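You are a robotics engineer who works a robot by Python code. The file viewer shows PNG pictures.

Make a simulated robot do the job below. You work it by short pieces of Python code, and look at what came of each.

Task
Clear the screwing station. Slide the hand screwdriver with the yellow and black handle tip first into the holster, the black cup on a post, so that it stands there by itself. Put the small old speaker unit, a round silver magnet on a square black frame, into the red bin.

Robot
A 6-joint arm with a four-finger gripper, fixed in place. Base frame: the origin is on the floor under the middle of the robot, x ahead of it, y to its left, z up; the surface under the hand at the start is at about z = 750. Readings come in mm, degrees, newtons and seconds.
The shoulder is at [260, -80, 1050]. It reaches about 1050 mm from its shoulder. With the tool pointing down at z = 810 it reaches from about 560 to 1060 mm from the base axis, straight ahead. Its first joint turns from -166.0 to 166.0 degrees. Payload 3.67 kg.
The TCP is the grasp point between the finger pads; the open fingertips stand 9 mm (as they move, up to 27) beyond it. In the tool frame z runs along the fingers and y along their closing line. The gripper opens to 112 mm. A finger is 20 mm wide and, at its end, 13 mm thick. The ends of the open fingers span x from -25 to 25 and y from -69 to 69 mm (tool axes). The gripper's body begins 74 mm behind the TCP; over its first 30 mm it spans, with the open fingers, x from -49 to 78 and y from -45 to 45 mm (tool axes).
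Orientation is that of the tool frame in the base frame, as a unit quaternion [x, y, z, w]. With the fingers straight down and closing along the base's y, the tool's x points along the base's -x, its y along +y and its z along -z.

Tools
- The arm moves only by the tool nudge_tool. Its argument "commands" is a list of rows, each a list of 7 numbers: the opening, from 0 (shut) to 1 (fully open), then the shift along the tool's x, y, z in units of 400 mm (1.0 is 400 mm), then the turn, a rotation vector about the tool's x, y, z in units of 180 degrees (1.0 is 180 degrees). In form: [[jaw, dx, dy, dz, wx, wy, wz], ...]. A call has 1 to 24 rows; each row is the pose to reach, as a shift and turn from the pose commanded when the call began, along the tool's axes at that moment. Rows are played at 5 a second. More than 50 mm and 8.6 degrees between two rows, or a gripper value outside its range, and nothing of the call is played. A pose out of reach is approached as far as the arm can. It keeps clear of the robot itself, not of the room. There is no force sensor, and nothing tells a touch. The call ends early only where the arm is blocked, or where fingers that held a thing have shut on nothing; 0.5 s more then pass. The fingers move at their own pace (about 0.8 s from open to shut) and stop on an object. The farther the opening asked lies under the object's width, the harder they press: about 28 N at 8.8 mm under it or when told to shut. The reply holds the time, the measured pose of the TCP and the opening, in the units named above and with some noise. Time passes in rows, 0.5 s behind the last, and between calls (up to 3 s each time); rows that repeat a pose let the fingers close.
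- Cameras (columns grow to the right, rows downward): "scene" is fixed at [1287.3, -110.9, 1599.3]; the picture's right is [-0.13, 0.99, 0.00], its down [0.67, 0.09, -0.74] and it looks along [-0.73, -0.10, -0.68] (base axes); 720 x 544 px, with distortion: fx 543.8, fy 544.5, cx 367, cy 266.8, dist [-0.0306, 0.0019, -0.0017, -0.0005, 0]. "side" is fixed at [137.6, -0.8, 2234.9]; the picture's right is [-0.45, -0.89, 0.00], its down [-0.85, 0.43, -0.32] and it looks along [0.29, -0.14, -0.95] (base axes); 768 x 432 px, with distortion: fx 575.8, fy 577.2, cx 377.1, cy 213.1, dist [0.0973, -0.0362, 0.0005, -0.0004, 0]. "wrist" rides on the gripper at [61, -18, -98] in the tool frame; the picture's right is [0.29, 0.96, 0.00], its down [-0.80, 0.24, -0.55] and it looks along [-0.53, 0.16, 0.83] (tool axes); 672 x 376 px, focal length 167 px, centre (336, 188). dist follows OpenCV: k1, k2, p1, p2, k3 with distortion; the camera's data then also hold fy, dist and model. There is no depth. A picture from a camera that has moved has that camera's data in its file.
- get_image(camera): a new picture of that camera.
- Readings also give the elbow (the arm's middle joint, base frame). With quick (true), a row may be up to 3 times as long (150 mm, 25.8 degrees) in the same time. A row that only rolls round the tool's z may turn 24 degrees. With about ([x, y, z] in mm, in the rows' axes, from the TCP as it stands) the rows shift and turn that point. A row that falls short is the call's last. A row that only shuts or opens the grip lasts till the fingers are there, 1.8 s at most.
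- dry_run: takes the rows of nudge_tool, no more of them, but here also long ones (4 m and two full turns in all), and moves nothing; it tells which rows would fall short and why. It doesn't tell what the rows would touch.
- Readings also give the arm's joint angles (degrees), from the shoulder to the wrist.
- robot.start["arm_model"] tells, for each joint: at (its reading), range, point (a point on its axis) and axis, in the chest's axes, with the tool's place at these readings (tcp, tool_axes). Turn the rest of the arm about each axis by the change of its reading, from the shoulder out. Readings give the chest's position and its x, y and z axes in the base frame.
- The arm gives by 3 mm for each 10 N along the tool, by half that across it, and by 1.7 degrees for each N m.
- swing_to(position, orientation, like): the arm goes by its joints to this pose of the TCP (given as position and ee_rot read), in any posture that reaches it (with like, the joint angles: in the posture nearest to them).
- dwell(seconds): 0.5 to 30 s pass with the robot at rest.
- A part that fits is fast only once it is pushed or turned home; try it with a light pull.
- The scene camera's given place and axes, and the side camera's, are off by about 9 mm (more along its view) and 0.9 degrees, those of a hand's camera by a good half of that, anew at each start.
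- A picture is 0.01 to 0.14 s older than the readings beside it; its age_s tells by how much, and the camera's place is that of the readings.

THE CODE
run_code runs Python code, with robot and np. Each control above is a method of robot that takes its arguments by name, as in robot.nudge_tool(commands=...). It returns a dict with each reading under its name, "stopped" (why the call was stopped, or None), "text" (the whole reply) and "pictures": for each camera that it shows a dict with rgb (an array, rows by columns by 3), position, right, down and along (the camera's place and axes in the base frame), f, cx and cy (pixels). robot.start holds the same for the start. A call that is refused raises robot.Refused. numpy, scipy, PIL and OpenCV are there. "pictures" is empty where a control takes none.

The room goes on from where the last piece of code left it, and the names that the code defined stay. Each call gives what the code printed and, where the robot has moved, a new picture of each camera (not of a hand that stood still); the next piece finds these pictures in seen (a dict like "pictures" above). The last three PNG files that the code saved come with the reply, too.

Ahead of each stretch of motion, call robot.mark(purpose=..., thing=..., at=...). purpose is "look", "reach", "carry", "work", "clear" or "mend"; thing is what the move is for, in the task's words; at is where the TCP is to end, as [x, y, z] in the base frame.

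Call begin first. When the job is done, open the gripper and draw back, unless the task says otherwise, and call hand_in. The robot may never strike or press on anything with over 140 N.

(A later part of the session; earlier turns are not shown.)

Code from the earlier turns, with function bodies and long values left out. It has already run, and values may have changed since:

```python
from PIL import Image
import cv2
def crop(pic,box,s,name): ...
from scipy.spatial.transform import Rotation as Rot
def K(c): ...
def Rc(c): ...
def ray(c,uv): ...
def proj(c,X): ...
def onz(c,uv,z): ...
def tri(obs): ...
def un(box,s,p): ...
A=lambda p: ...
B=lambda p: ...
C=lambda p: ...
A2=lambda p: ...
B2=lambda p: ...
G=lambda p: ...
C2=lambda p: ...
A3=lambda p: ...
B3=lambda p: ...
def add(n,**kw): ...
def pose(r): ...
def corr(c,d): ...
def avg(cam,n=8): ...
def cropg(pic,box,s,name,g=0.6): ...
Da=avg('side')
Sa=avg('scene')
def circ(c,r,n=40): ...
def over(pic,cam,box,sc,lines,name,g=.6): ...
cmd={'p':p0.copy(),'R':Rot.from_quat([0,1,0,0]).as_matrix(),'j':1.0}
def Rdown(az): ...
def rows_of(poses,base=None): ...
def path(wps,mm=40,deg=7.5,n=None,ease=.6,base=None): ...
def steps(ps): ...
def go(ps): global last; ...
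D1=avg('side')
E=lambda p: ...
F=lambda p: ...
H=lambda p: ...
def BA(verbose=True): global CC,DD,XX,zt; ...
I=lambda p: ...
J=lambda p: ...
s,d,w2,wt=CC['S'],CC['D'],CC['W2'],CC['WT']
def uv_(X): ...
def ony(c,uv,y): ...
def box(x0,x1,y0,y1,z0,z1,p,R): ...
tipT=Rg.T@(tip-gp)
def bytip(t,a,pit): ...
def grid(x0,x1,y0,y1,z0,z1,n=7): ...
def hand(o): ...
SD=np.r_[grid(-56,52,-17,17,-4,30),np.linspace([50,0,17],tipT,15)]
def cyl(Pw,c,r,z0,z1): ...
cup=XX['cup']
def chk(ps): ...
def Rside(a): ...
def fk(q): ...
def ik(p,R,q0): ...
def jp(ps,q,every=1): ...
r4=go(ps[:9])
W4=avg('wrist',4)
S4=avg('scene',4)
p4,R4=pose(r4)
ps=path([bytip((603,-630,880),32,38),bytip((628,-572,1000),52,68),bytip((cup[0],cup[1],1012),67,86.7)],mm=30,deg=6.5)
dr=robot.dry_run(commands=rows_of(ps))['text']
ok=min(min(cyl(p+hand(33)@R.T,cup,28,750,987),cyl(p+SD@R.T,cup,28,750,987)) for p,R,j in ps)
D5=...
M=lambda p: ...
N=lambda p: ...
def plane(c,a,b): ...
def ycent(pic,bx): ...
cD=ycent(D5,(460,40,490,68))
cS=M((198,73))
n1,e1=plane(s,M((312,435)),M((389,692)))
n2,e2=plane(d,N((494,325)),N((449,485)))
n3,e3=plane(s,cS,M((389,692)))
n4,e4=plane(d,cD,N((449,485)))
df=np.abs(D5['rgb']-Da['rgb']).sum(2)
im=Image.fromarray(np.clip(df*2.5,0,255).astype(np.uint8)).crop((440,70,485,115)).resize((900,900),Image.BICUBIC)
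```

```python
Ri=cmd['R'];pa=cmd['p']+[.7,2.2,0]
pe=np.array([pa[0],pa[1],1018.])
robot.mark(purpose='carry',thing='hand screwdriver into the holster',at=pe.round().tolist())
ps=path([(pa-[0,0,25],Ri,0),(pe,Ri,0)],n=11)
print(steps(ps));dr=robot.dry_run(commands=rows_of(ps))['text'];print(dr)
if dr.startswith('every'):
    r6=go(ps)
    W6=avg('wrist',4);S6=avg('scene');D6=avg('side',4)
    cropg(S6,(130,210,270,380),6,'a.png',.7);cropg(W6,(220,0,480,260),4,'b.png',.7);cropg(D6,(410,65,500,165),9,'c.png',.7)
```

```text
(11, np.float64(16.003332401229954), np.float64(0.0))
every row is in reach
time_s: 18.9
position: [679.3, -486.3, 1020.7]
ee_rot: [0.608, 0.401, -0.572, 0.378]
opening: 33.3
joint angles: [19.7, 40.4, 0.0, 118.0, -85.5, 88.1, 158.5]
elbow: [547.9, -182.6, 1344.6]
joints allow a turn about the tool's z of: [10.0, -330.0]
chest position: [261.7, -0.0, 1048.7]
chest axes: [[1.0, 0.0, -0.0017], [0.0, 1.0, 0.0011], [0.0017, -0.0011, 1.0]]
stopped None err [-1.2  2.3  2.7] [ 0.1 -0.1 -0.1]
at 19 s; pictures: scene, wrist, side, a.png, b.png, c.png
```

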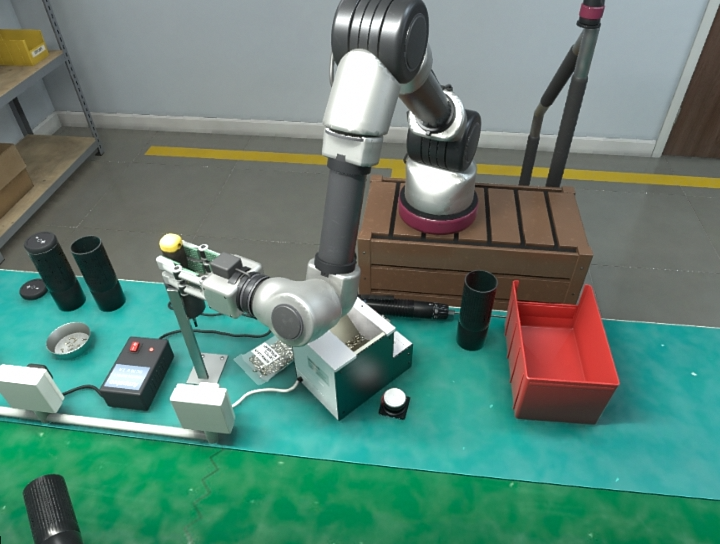

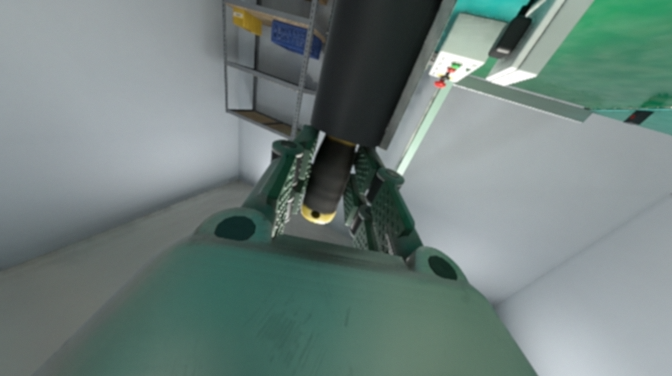

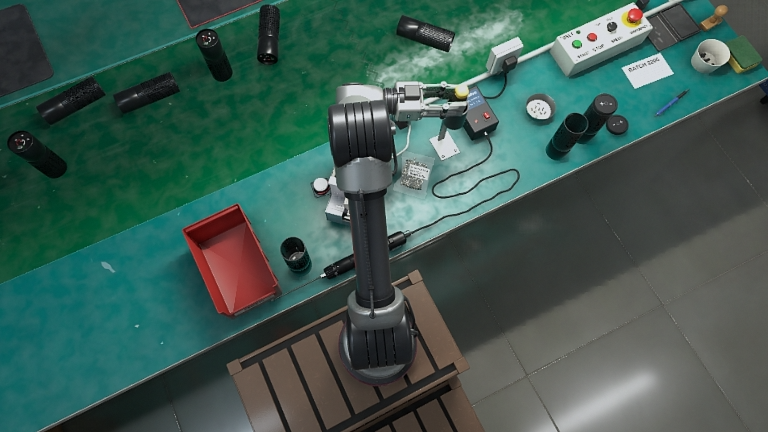

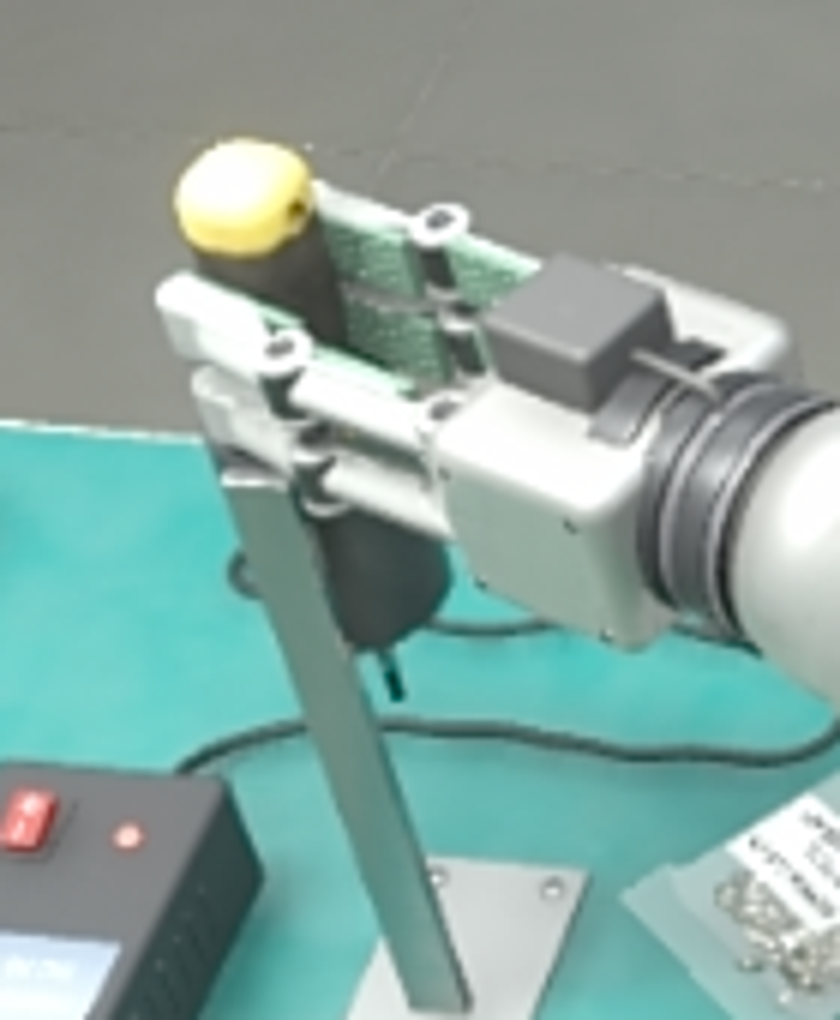

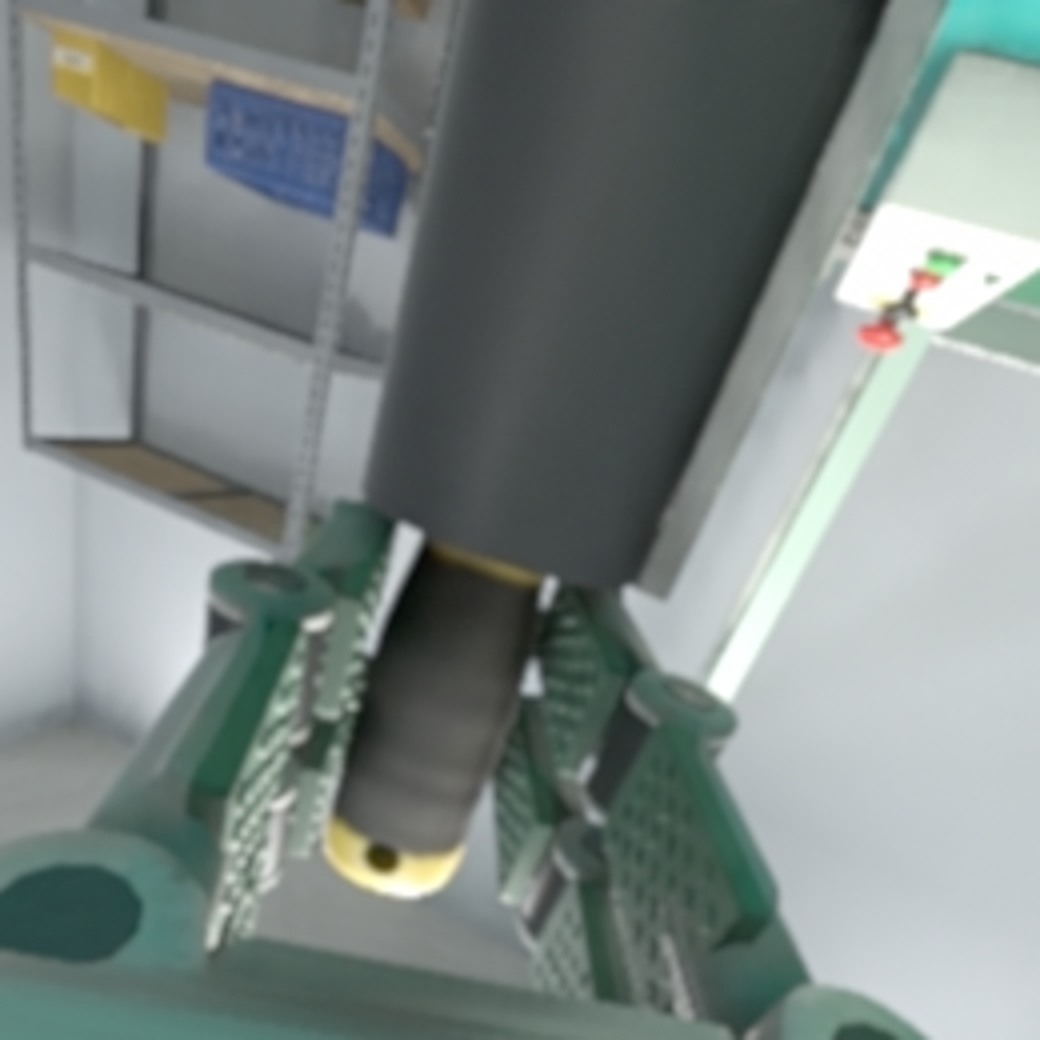

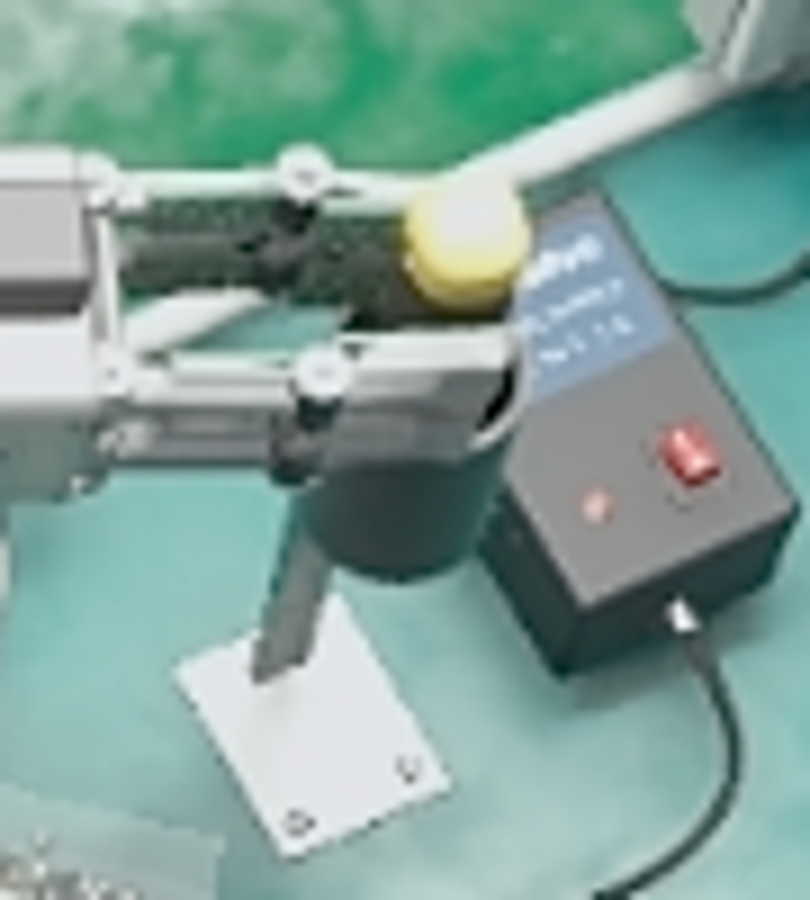

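```python
for k in ['spk','fA','fB','fC','fD','binA','binB','tube3']: print(k,XX[k])
sp=XX['spk']
print([onz(s,A2(p),752) for p in [(155,612),(258,637),(281,548)]],[onz(d,H(p),752) for p in [(93,522),(148,660)]])
print('feeder foot',onz(s,A3((1016,600)),750),onz(s,A3((1235,438)),750))
L=[circ(sp,17.5),circ(sp-[0,0,12],17.5),circ([sp[0],sp[1],753],22)]
over(Sa,s,(368,378,422,428),18,L,'a.png',.45);cropg(Sa,(368,378,422,428),18,'b.png',.45);over(D1,d,(300,168,345,208),20,L,'c.png',.5)
print('bin floor',[onz(d,B2(p),753) for p in [(380,458),(155,590),(305,912)]],[onz(s,A2(p),753) for p in [(930,275),(728,265)]])
print('bin front',tri([(s,A2((703,82))),(d,B2((535,770)))]),tri([(s,A2((995,100))),(d,B2((243,913)))]))
```

```text
spk [ 721.5 -138.   775.6]
fA [ 629.8 -114.3  817.6]
fB [ 667.2 -144.9  899.6]
fC [ 768.  -233.5  899.6]
fD [ 682.9 -330.   895.9]
binA [727.   76.6 873.1]
binB [723.7 221.7 874.2]
tube3 [547.    1.7 911.6]
[array([ 742. , -164.5,  752. ]), array([ 749.5, -117.6,  752. ]), array([ 701.5, -110.6,  752. ])] [array([ 748. , -116.5,  752. ]), array([ 699.5, -112.8,  752. ])]
feeder foot [ 763.6 -234.   750. ] [ 628.7 -112.4  750. ]
bin floor [array([722.,  84., 753.]), array([706.4, 216.5, 753. ]), array([513.6, 209.3, 753. ])] [array([498.1, 211.5, 753. ]), array([502.7, 108.2, 753. ])]
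bin front (array([496.7,  72.6, 874.5]), array([2.2, 2.2])) (array([494.5, 215.3, 875.1]), array([2., 2.]))
at 19 s; pictures: a.png, b.png, c.png
```

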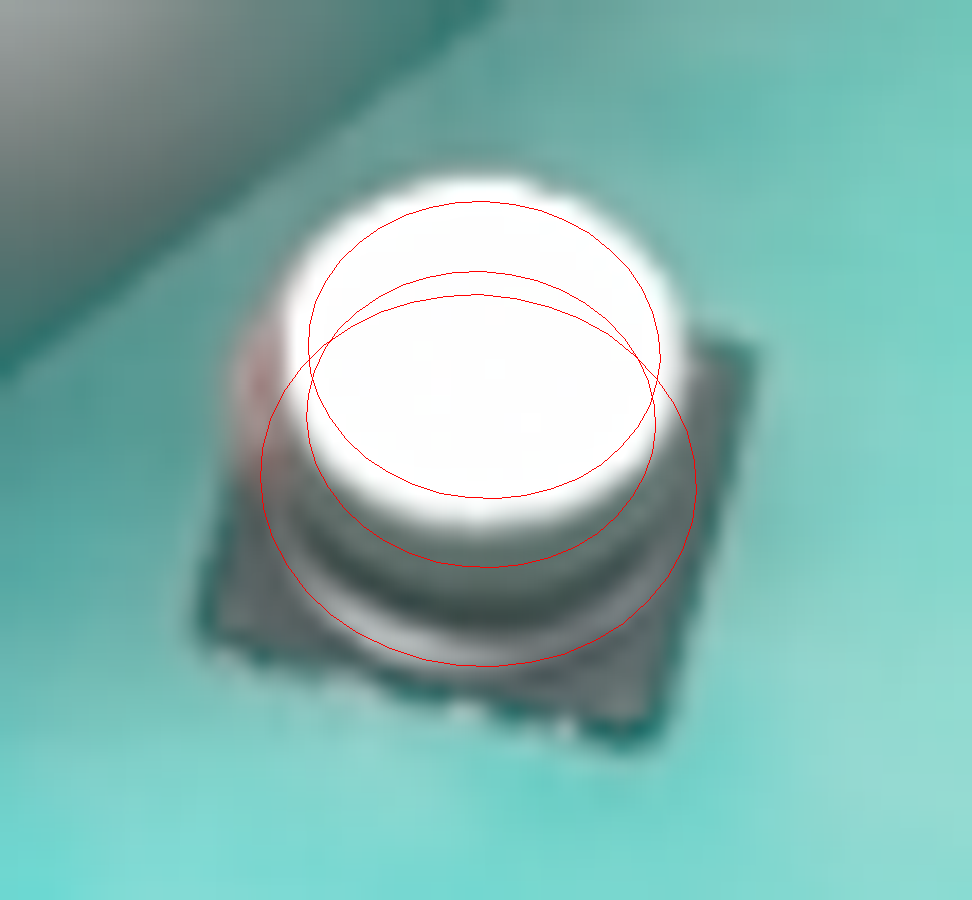

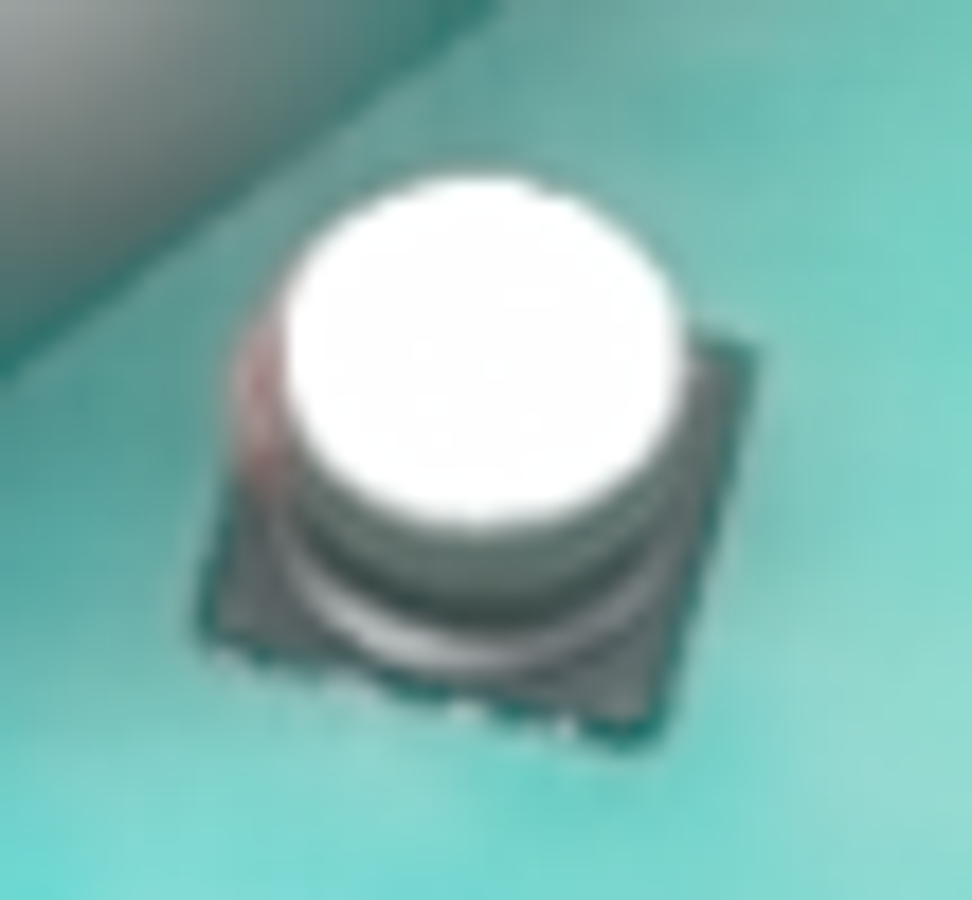

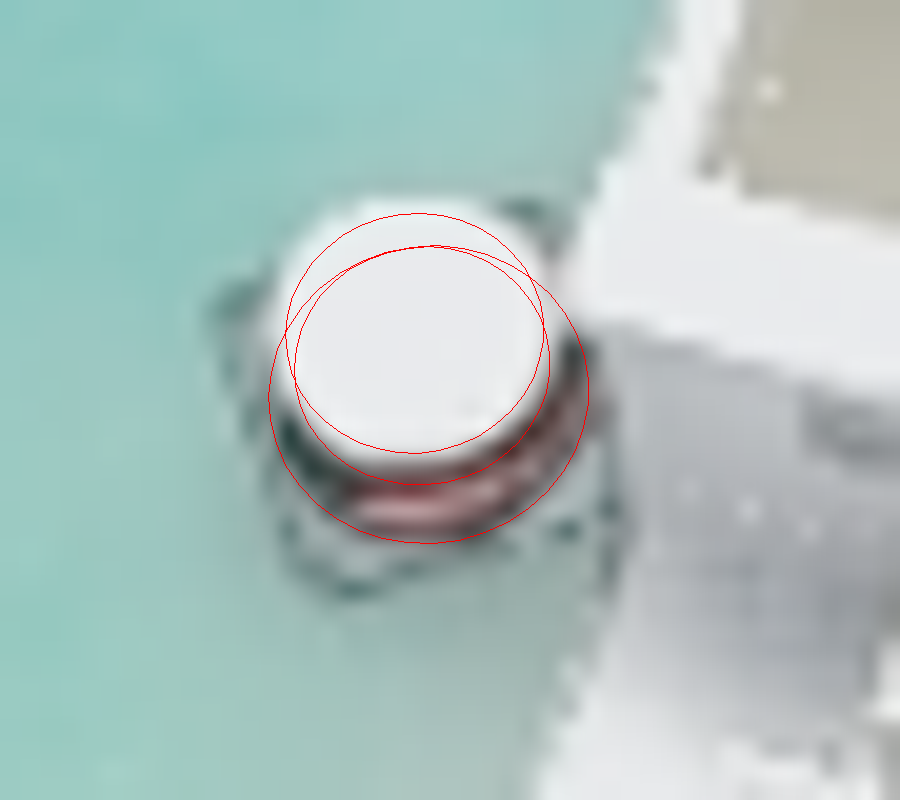

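```python
pb=pe-Ri[:,2]*65+[0,0,10]
robot.mark(purpose='clear',thing='hand screwdriver in the holster',at=pb.round().tolist())
b={'p':pe,'R':Ri,'j':.5}
ps=[(pe,Ri,.27),(pe,Ri,.305),(pe,Ri,.34),(pe,Ri,.5)]+path([(pb,Ri,.6)],n=4,base=b)
dr=robot.dry_run(commands=rows_of(ps))['text'];print(dr)
if dr.startswith('every'):
    r7=go(ps)
    S7=avg('scene',4);D7=avg('side',4)
    cropg(S7,(130,210,270,380),6,'a.png',.7);cropg(D7,(410,65,500,165),9,'c.png',.7)
```

```text
every row is in reach
time_s: 21.9
position: [707.1, -426.6, 1033.8]
ee_rot: [0.606, 0.401, -0.573, 0.379]
opening: 66.9
joint angles: [12.1, 39.7, 0.0, 116.6, -78.8, 91.5, 156.8]
elbow: [555.4, -143.1, 1352.7]
joints allow a turn about the tool's z of: [10.0, -320.0]
chest position: [261.6, 0.2, 1048.7]
chest axes: [[1.0, -0.0001, -0.0017], [0.0001, 1.0, 0.0008], [0.0017, -0.0008, 1.0]]
stopped None err [1.3 2.2 2.1] [-0.1  0.  -0. ]
at 22 s; pictures: scene, wrist, side, a.png, c.png
```

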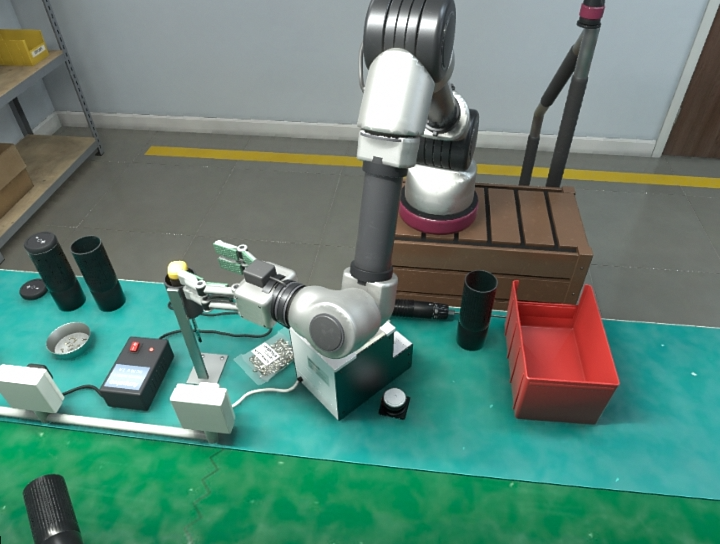

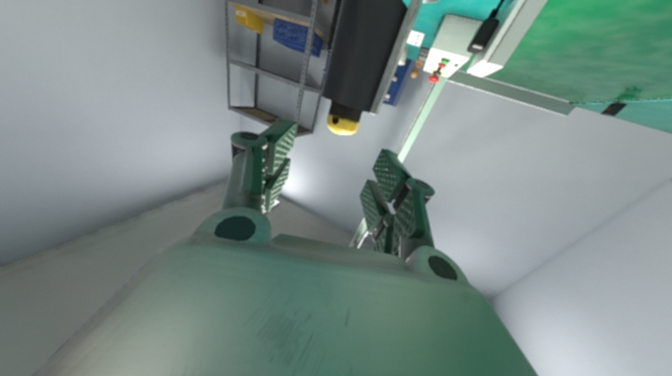

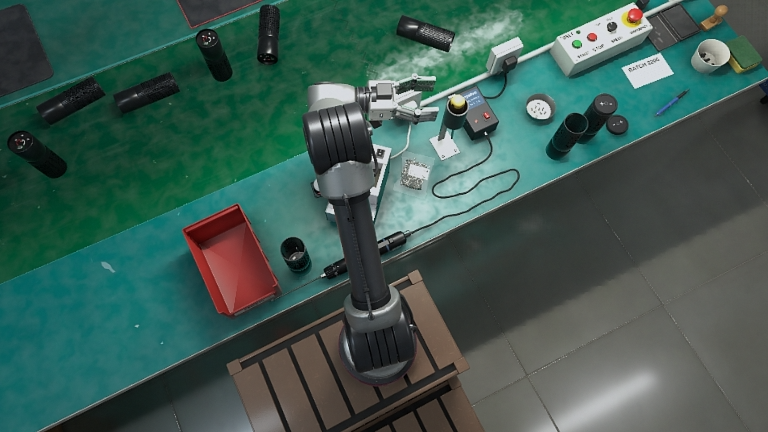

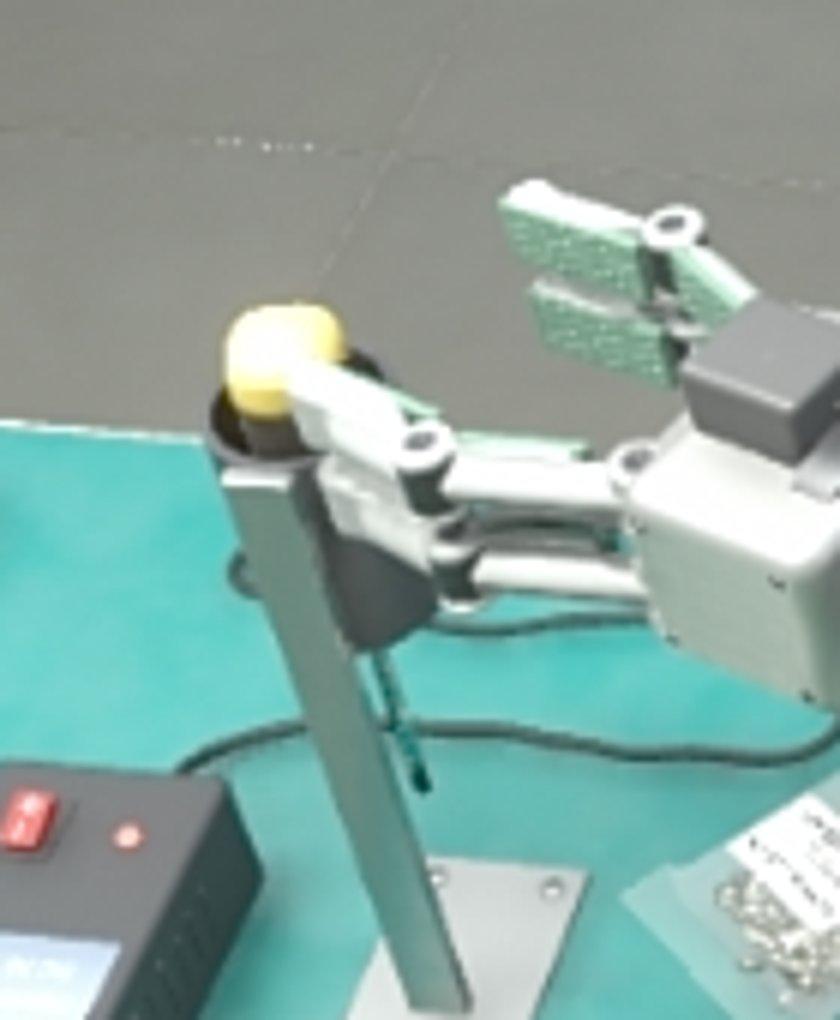

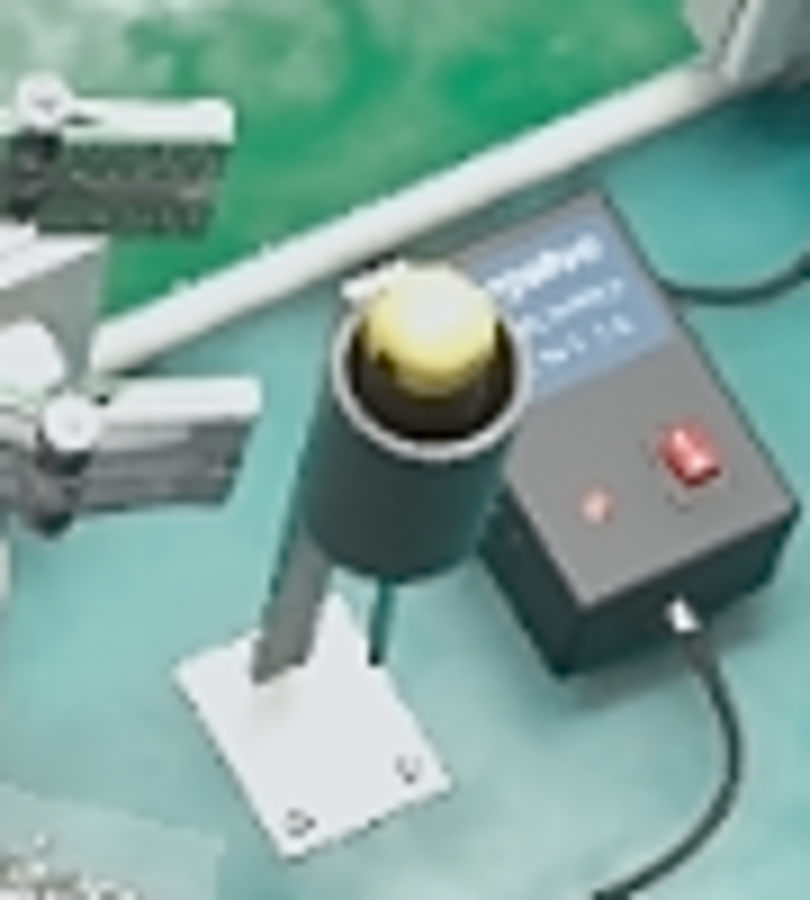

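```python
def Rap(a,pit): return Rdown(a)@Rot.from_rotvec([0,-np.radians(pit),0]).as_matrix()
fe=(XX['fC']-XX['fB'])[:2];fe/=np.linalg.norm(fe);fn=np.array([-fe[1],fe[0]])
def feeder(Pw):
    q=Pw[:,:2]-XX['fC'][:2];a=q@fe;n=q@fn
    D_=np.c_[np.maximum(a,-185-a),np.maximum(n,-132-n),Pw[:,2]-904]
    return np.where((D_<0).all(1),D_.max(1),np.linalg.norm(np.maximum(D_,0),axis=1)).min()
Rs=Rap(np.degrees(np.arctan2(fn[1],fn[0])),13)
gs=np.array([sp[0],sp[1],769])-Rs[:,2]*17;pre=gs-Rs[:,2]*60
ps=path([((722,-250,1000),Rap(57,42),.6),((742,-122,935),Rap(50,17),.6),(pre,Rs,.6)],mm=36,deg=7)
print(steps(ps),gs)
cl=[round(feeder(p+hand(67)@R.T)) for p,R,j in ps+[(gs,Rs,0)]];print(cl)
jp(ps,r7['joint angles'],3)
dr=robot.dry_run(commands=rows_of(ps+[(gs,Rs,.6)]))['text'];print(dr)
if dr.startswith('every') and min(cl)>10:
    robot.mark(purpose='reach',thing='small old speaker unit',at=gs.round().tolist())
    r8=go(ps)
    W8=avg('wrist',4);S8=avg('scene',4);w8=corr(W8,DD['W'])
    over(W8,w8,(240,40,440,240),5,[circ(sp,19),[sp],[XX['fB']],[XX['fC']]],'a.png',.8);cropg(S8,(320,270,480,440),6,'b.png',.8)
```

```text
(16, np.float64(41.31732261729602), np.float64(7.104656351352867)) [ 724.  -135.1  785.6]
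[37, 45, 55, 64, 73, 74, 67, 60, 51, 46, 45, 38, 34, 33, 30, 28, 14]
[ 706.2 -420.8 1031.6] [ 11.3  39.4  -0.  116.  -76.6  89.9 156. ] elbow [ 554.4 -139.9 1352.4] wrist [ 800.1 -205.  1054.9]
[ 710.9 -354.6 1024.3] [  4.7  33.6   0.  113.6 -58.8  81.7 149.8] elbow [ 527.3 -103.1 1381.1] wrist [ 810.4 -162.  1118.8]
[ 719.  -276.6 1006.9] [ -0.7  29.5   0.  110.6 -40.6  74.9 146. ] elbow [ 503.7  -78.4 1399.5] wrist [ 810.7 -127.1 1165.5]
[ 732.7 -177.3  977.6] [ -6.2  26.9   0.  109.2 -22.7  65.9 146.2] elbow [ 486.4  -56.7 1410.2] wrist [ 800.1  -86.6 1185.3]
[ 741.5 -122.   918.8] [ -8.2  28.6   0.  112.3 -13.1  51.7 147.9] elbow [ 495.8  -47.3 1403.3] wrist [ 782.8  -73.8 1146.6]
[ 732.9 -125.   844. ] [ -7.1  34.5   0.  116.7 -13.7  39.4 149.8] elbow [ 531.2  -47.3 1377. ] wrist [ 768.   -85.1 1074.5]
every row is in reach
time_s: 26.0
position: [734.2, -124.4, 847.1]
ee_rot: [0.905, 0.41, -0.102, 0.046]
opening: 66.9
joint angles: [-7.0, 33.9, 0.0, 116.7, -13.3, 39.8, 149.2]
elbow: [525.7, -49.7, 1379.6]
joints allow a turn about the tool's z of: [20.0, -320.0]
chest position: [261.6, -0.6, 1048.4]
chest axes: [[1.0, 0.0, -0.0017], [0.0, 1.0, 0.0003], [0.0017, -0.0003, 1.0]]
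stopped None err [1.3 0.6 3.1] [ 0.1 -0.1  0. ]
at 26 s; pictures: scene, wrist, side, a.png, b.png
```

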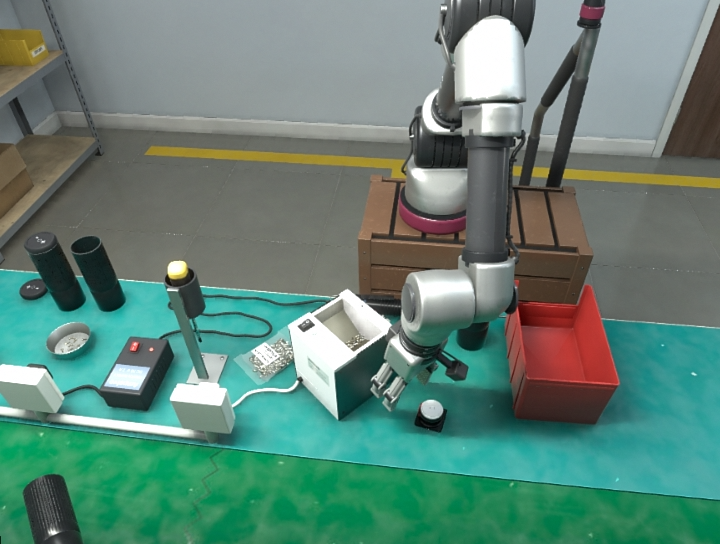

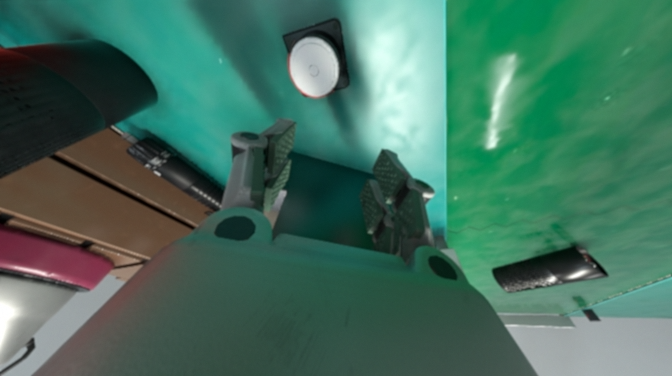

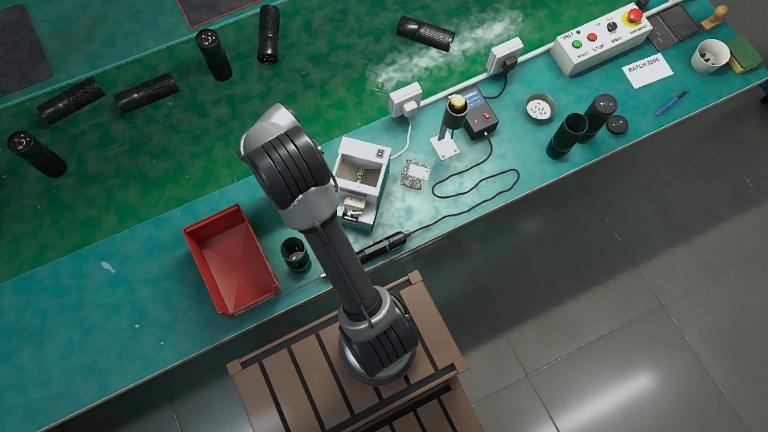

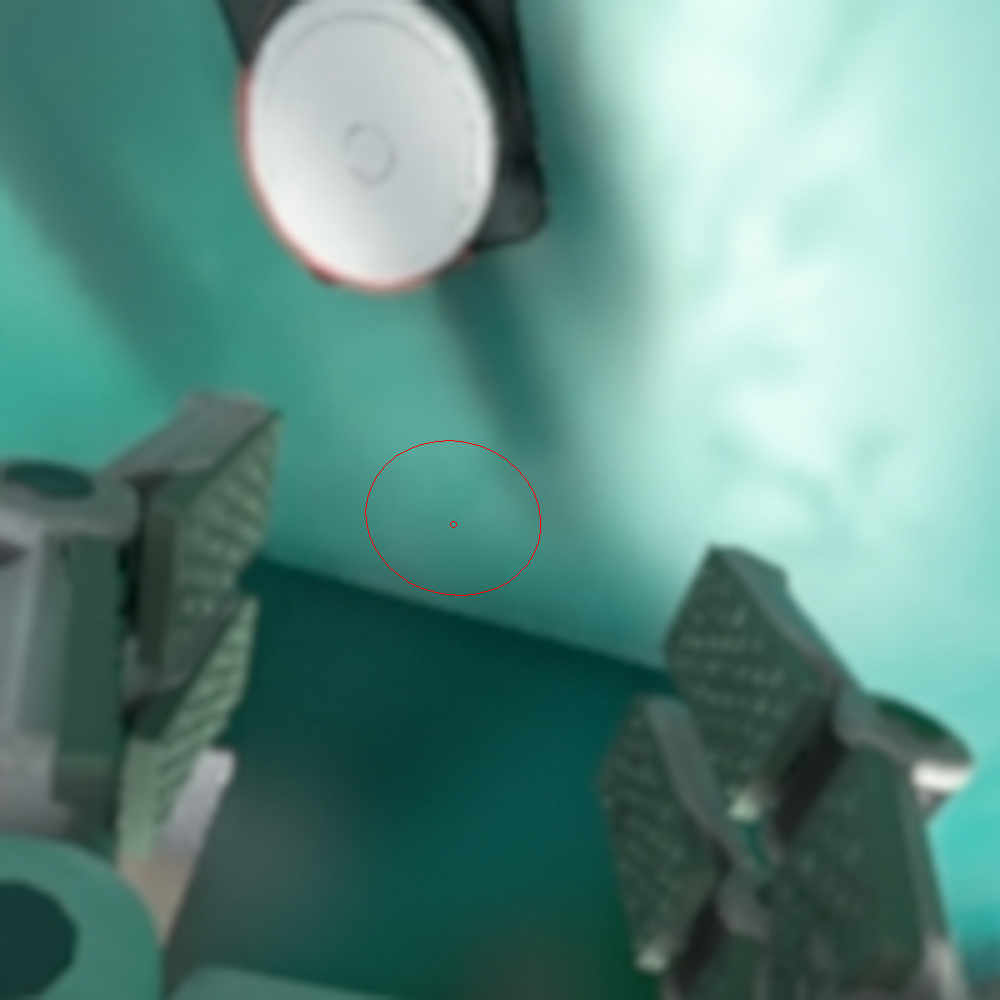

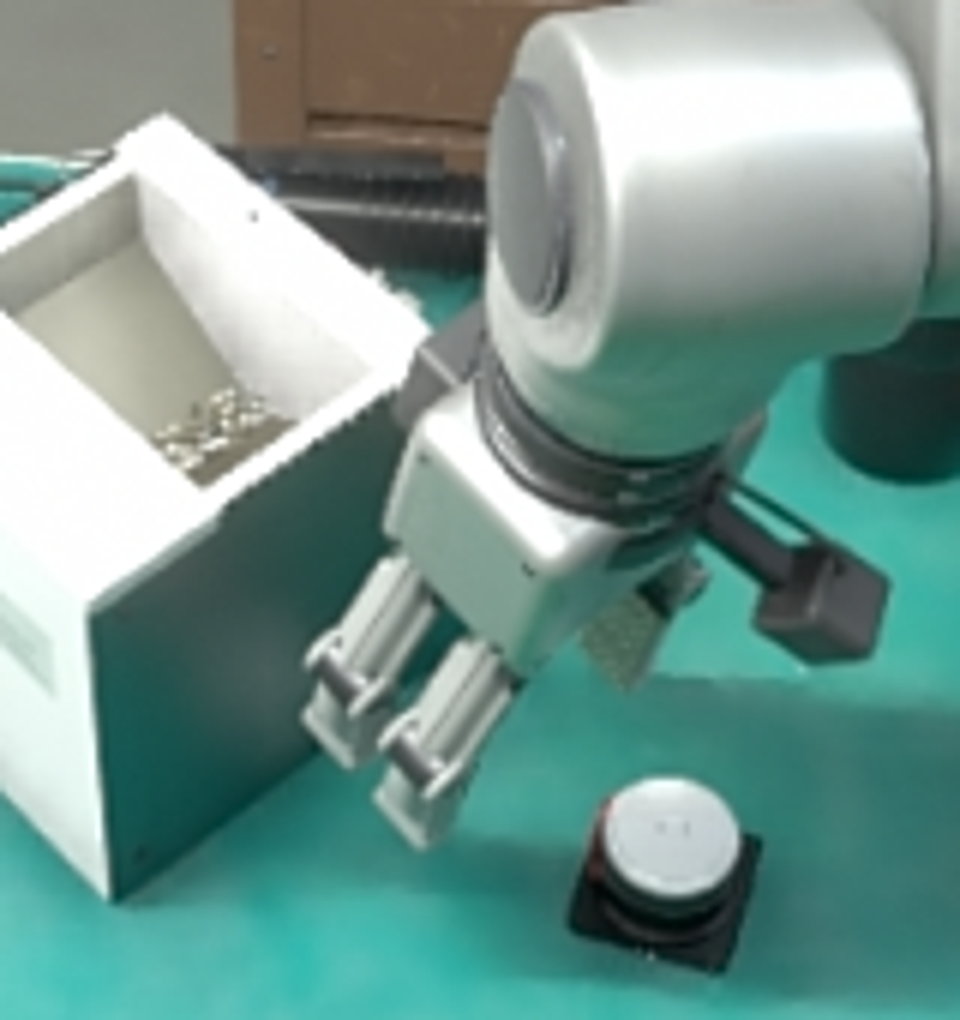

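```python
W9=avg('wrist',4);S9=avg('scene',4);D9=avg('side',4);w9=corr(W9,DD['W'])
print('change',np.abs(W9['rgb']-W8['rgb'])[10:110,270:360].mean(),np.abs(W9['rgb']-W8['rgb'])[10:110,360:440].mean())
uw=un((240,40),5,(369,153));us=un((320,270),6,(673,835))
print(tri([(w9,uw),(s,us)]),onz(w9,uw,776),onz(s,us,776))
print([onz(s,un((320,270),6,p),752) for p in [(567,930),(724,973),(765,835)]])
a=S9['rgb']*Sa['rgb'].mean()/S9['rgb'].mean()
Image.fromarray(np.clip(np.abs(a-Sa['rgb'])*3,0,255).astype(np.uint8)).resize((1080,816)).save('a.png')
cropg(W9,(265,5,375,115),9,'b.png',.6);cropg(S9,(405,388,460,443),17,'c.png',.5)
```

```text
change 2.1778425925925924 4.34675
(array([740.2, -71.5, 778.5]), array([0.7, 0.7])) [739.3 -72.4 776. ] [738.8 -70.8 776. ]
[array([759. , -99.3, 752. ]), array([767.9, -53.1, 752. ]), array([719.7, -42.1, 752. ])]
at 26 s; pictures: a.png, b.png, c.png
```

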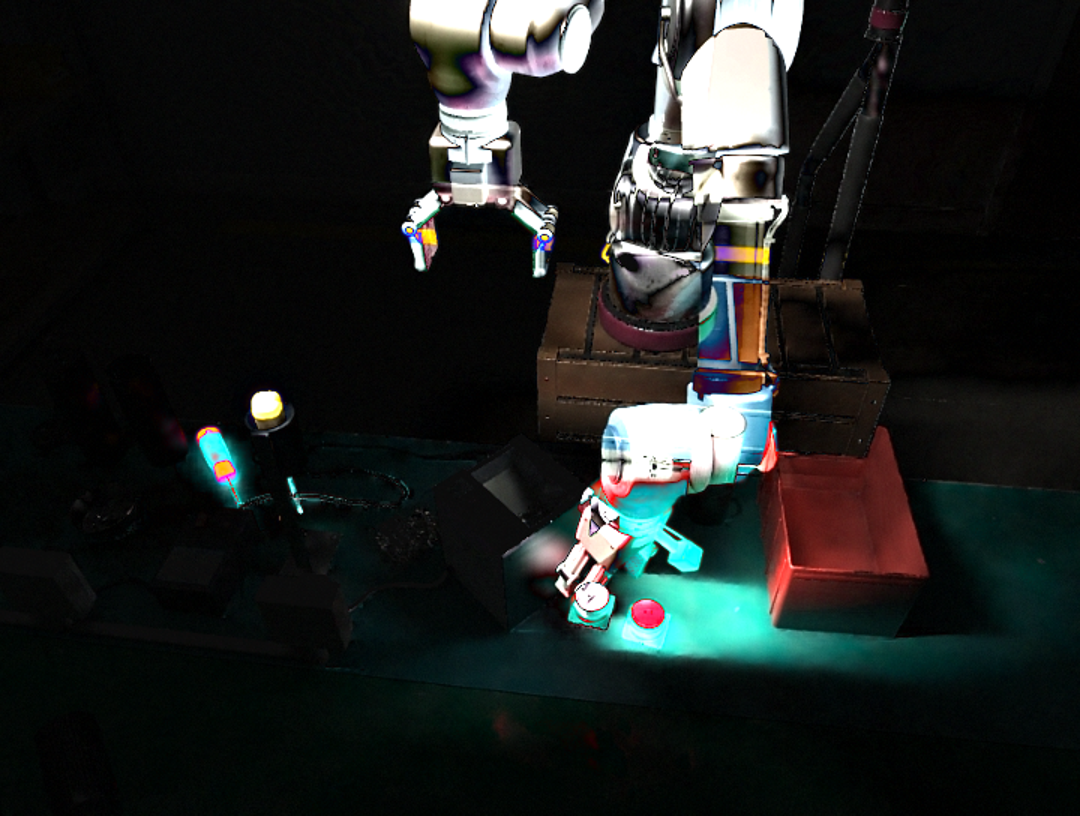

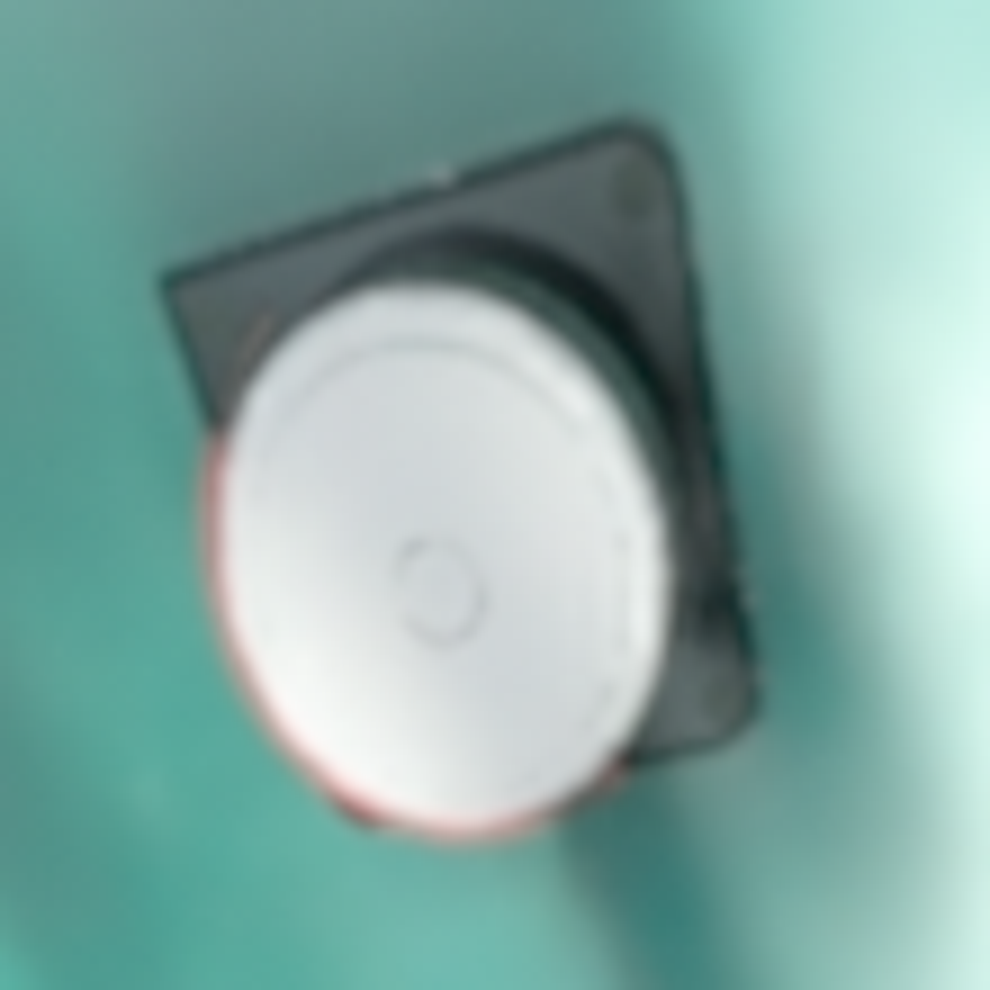

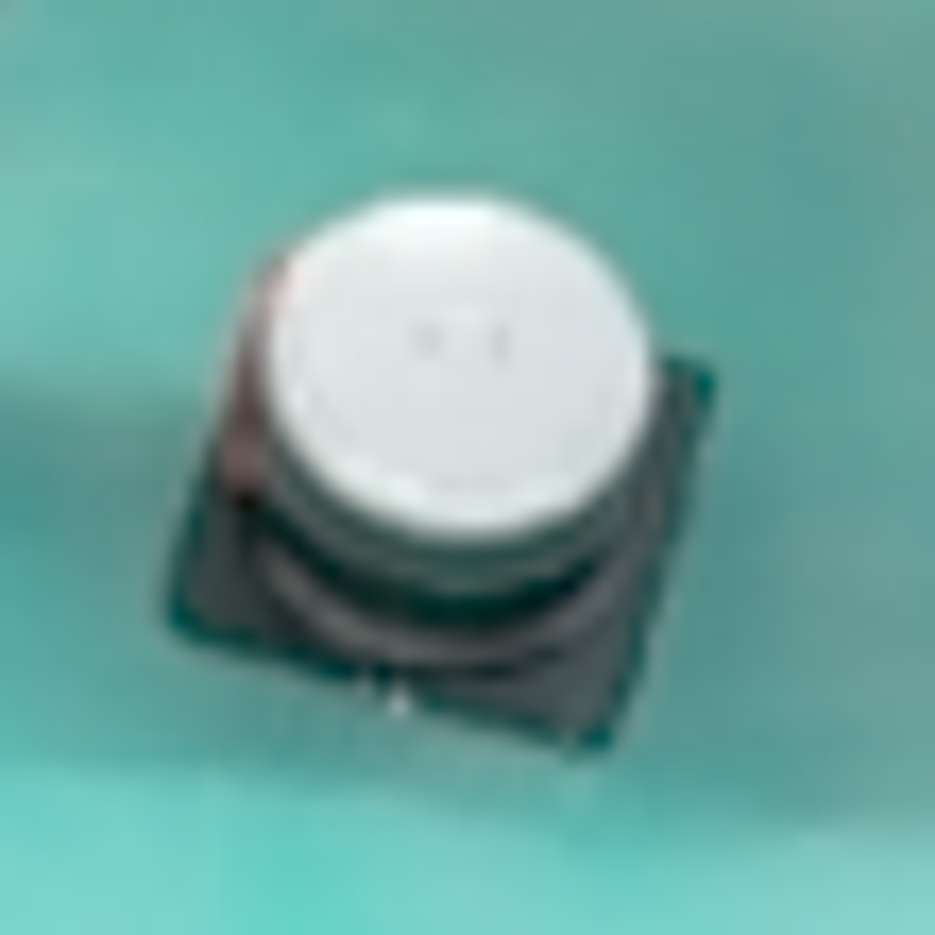

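```python
gs=np.array([739.2,-72.6,781.5]);Rs=Rdown(79)
ps=path([((738,-82,832),Rap(72,3),.6),(gs+[0,0,27],Rs,.58),(gs,Rs,.56)],mm=18,deg=7.5)
print(steps(ps));print([round(feeder(p+hand(67)@R.T)) for p,R,j in ps]);print([round(cyl(p+hand(j*112)@R.T,gs,20,750,778)) for p,R,j in ps])
dr=robot.dry_run(commands=rows_of(ps))['text'];print(dr)
if dr.startswith('every') and steps(ps)[2]<8.6:
    robot.mark(purpose='reach',thing='small old speaker unit',at=gs.round().tolist())
    r9=go(ps+[(gs,Rs,.56),(gs,Rs,0.)])
    cropg(avg('wrist',3),(240,40,440,240),5,'a.png',.7);cropg(avg('scene',3),(370,320,500,450),7,'b.png',.7)
```

```text
(9, np.float64(16.829760226551407), np.float64(6.743929193921231))
[31, 36, 40, 42, 45, 48, 48, 48, 48]
[35, 35, 34, 32, 29, 17, 12, 12, 11]
every row is in reach
time_s: 29.7
position: [739.0, -72.5, 782.6]
ee_rot: [0.772, 0.636, 0.0, -0.001]
opening: 44.4
joint angles: [-9.1, 38.7, 0.0, 119.6, 0.4, 21.7, 109.8]
elbow: [551.0, -31.1, 1355.5]
joints allow a turn about the tool's z of: [60.0, -280.0]
chest position: [261.6, -0.5, 1048.4]
chest axes: [[1.0, 0.0, -0.0016], [0.0, 1.0, 0.0002], [0.0016, -0.0002, 1.0]]
stopped None err [-0.2  0.1  1.1] [ 0.1  0.1 -0. ]
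at 30 s; pictures: scene, wrist, side, a.png, b.png
```

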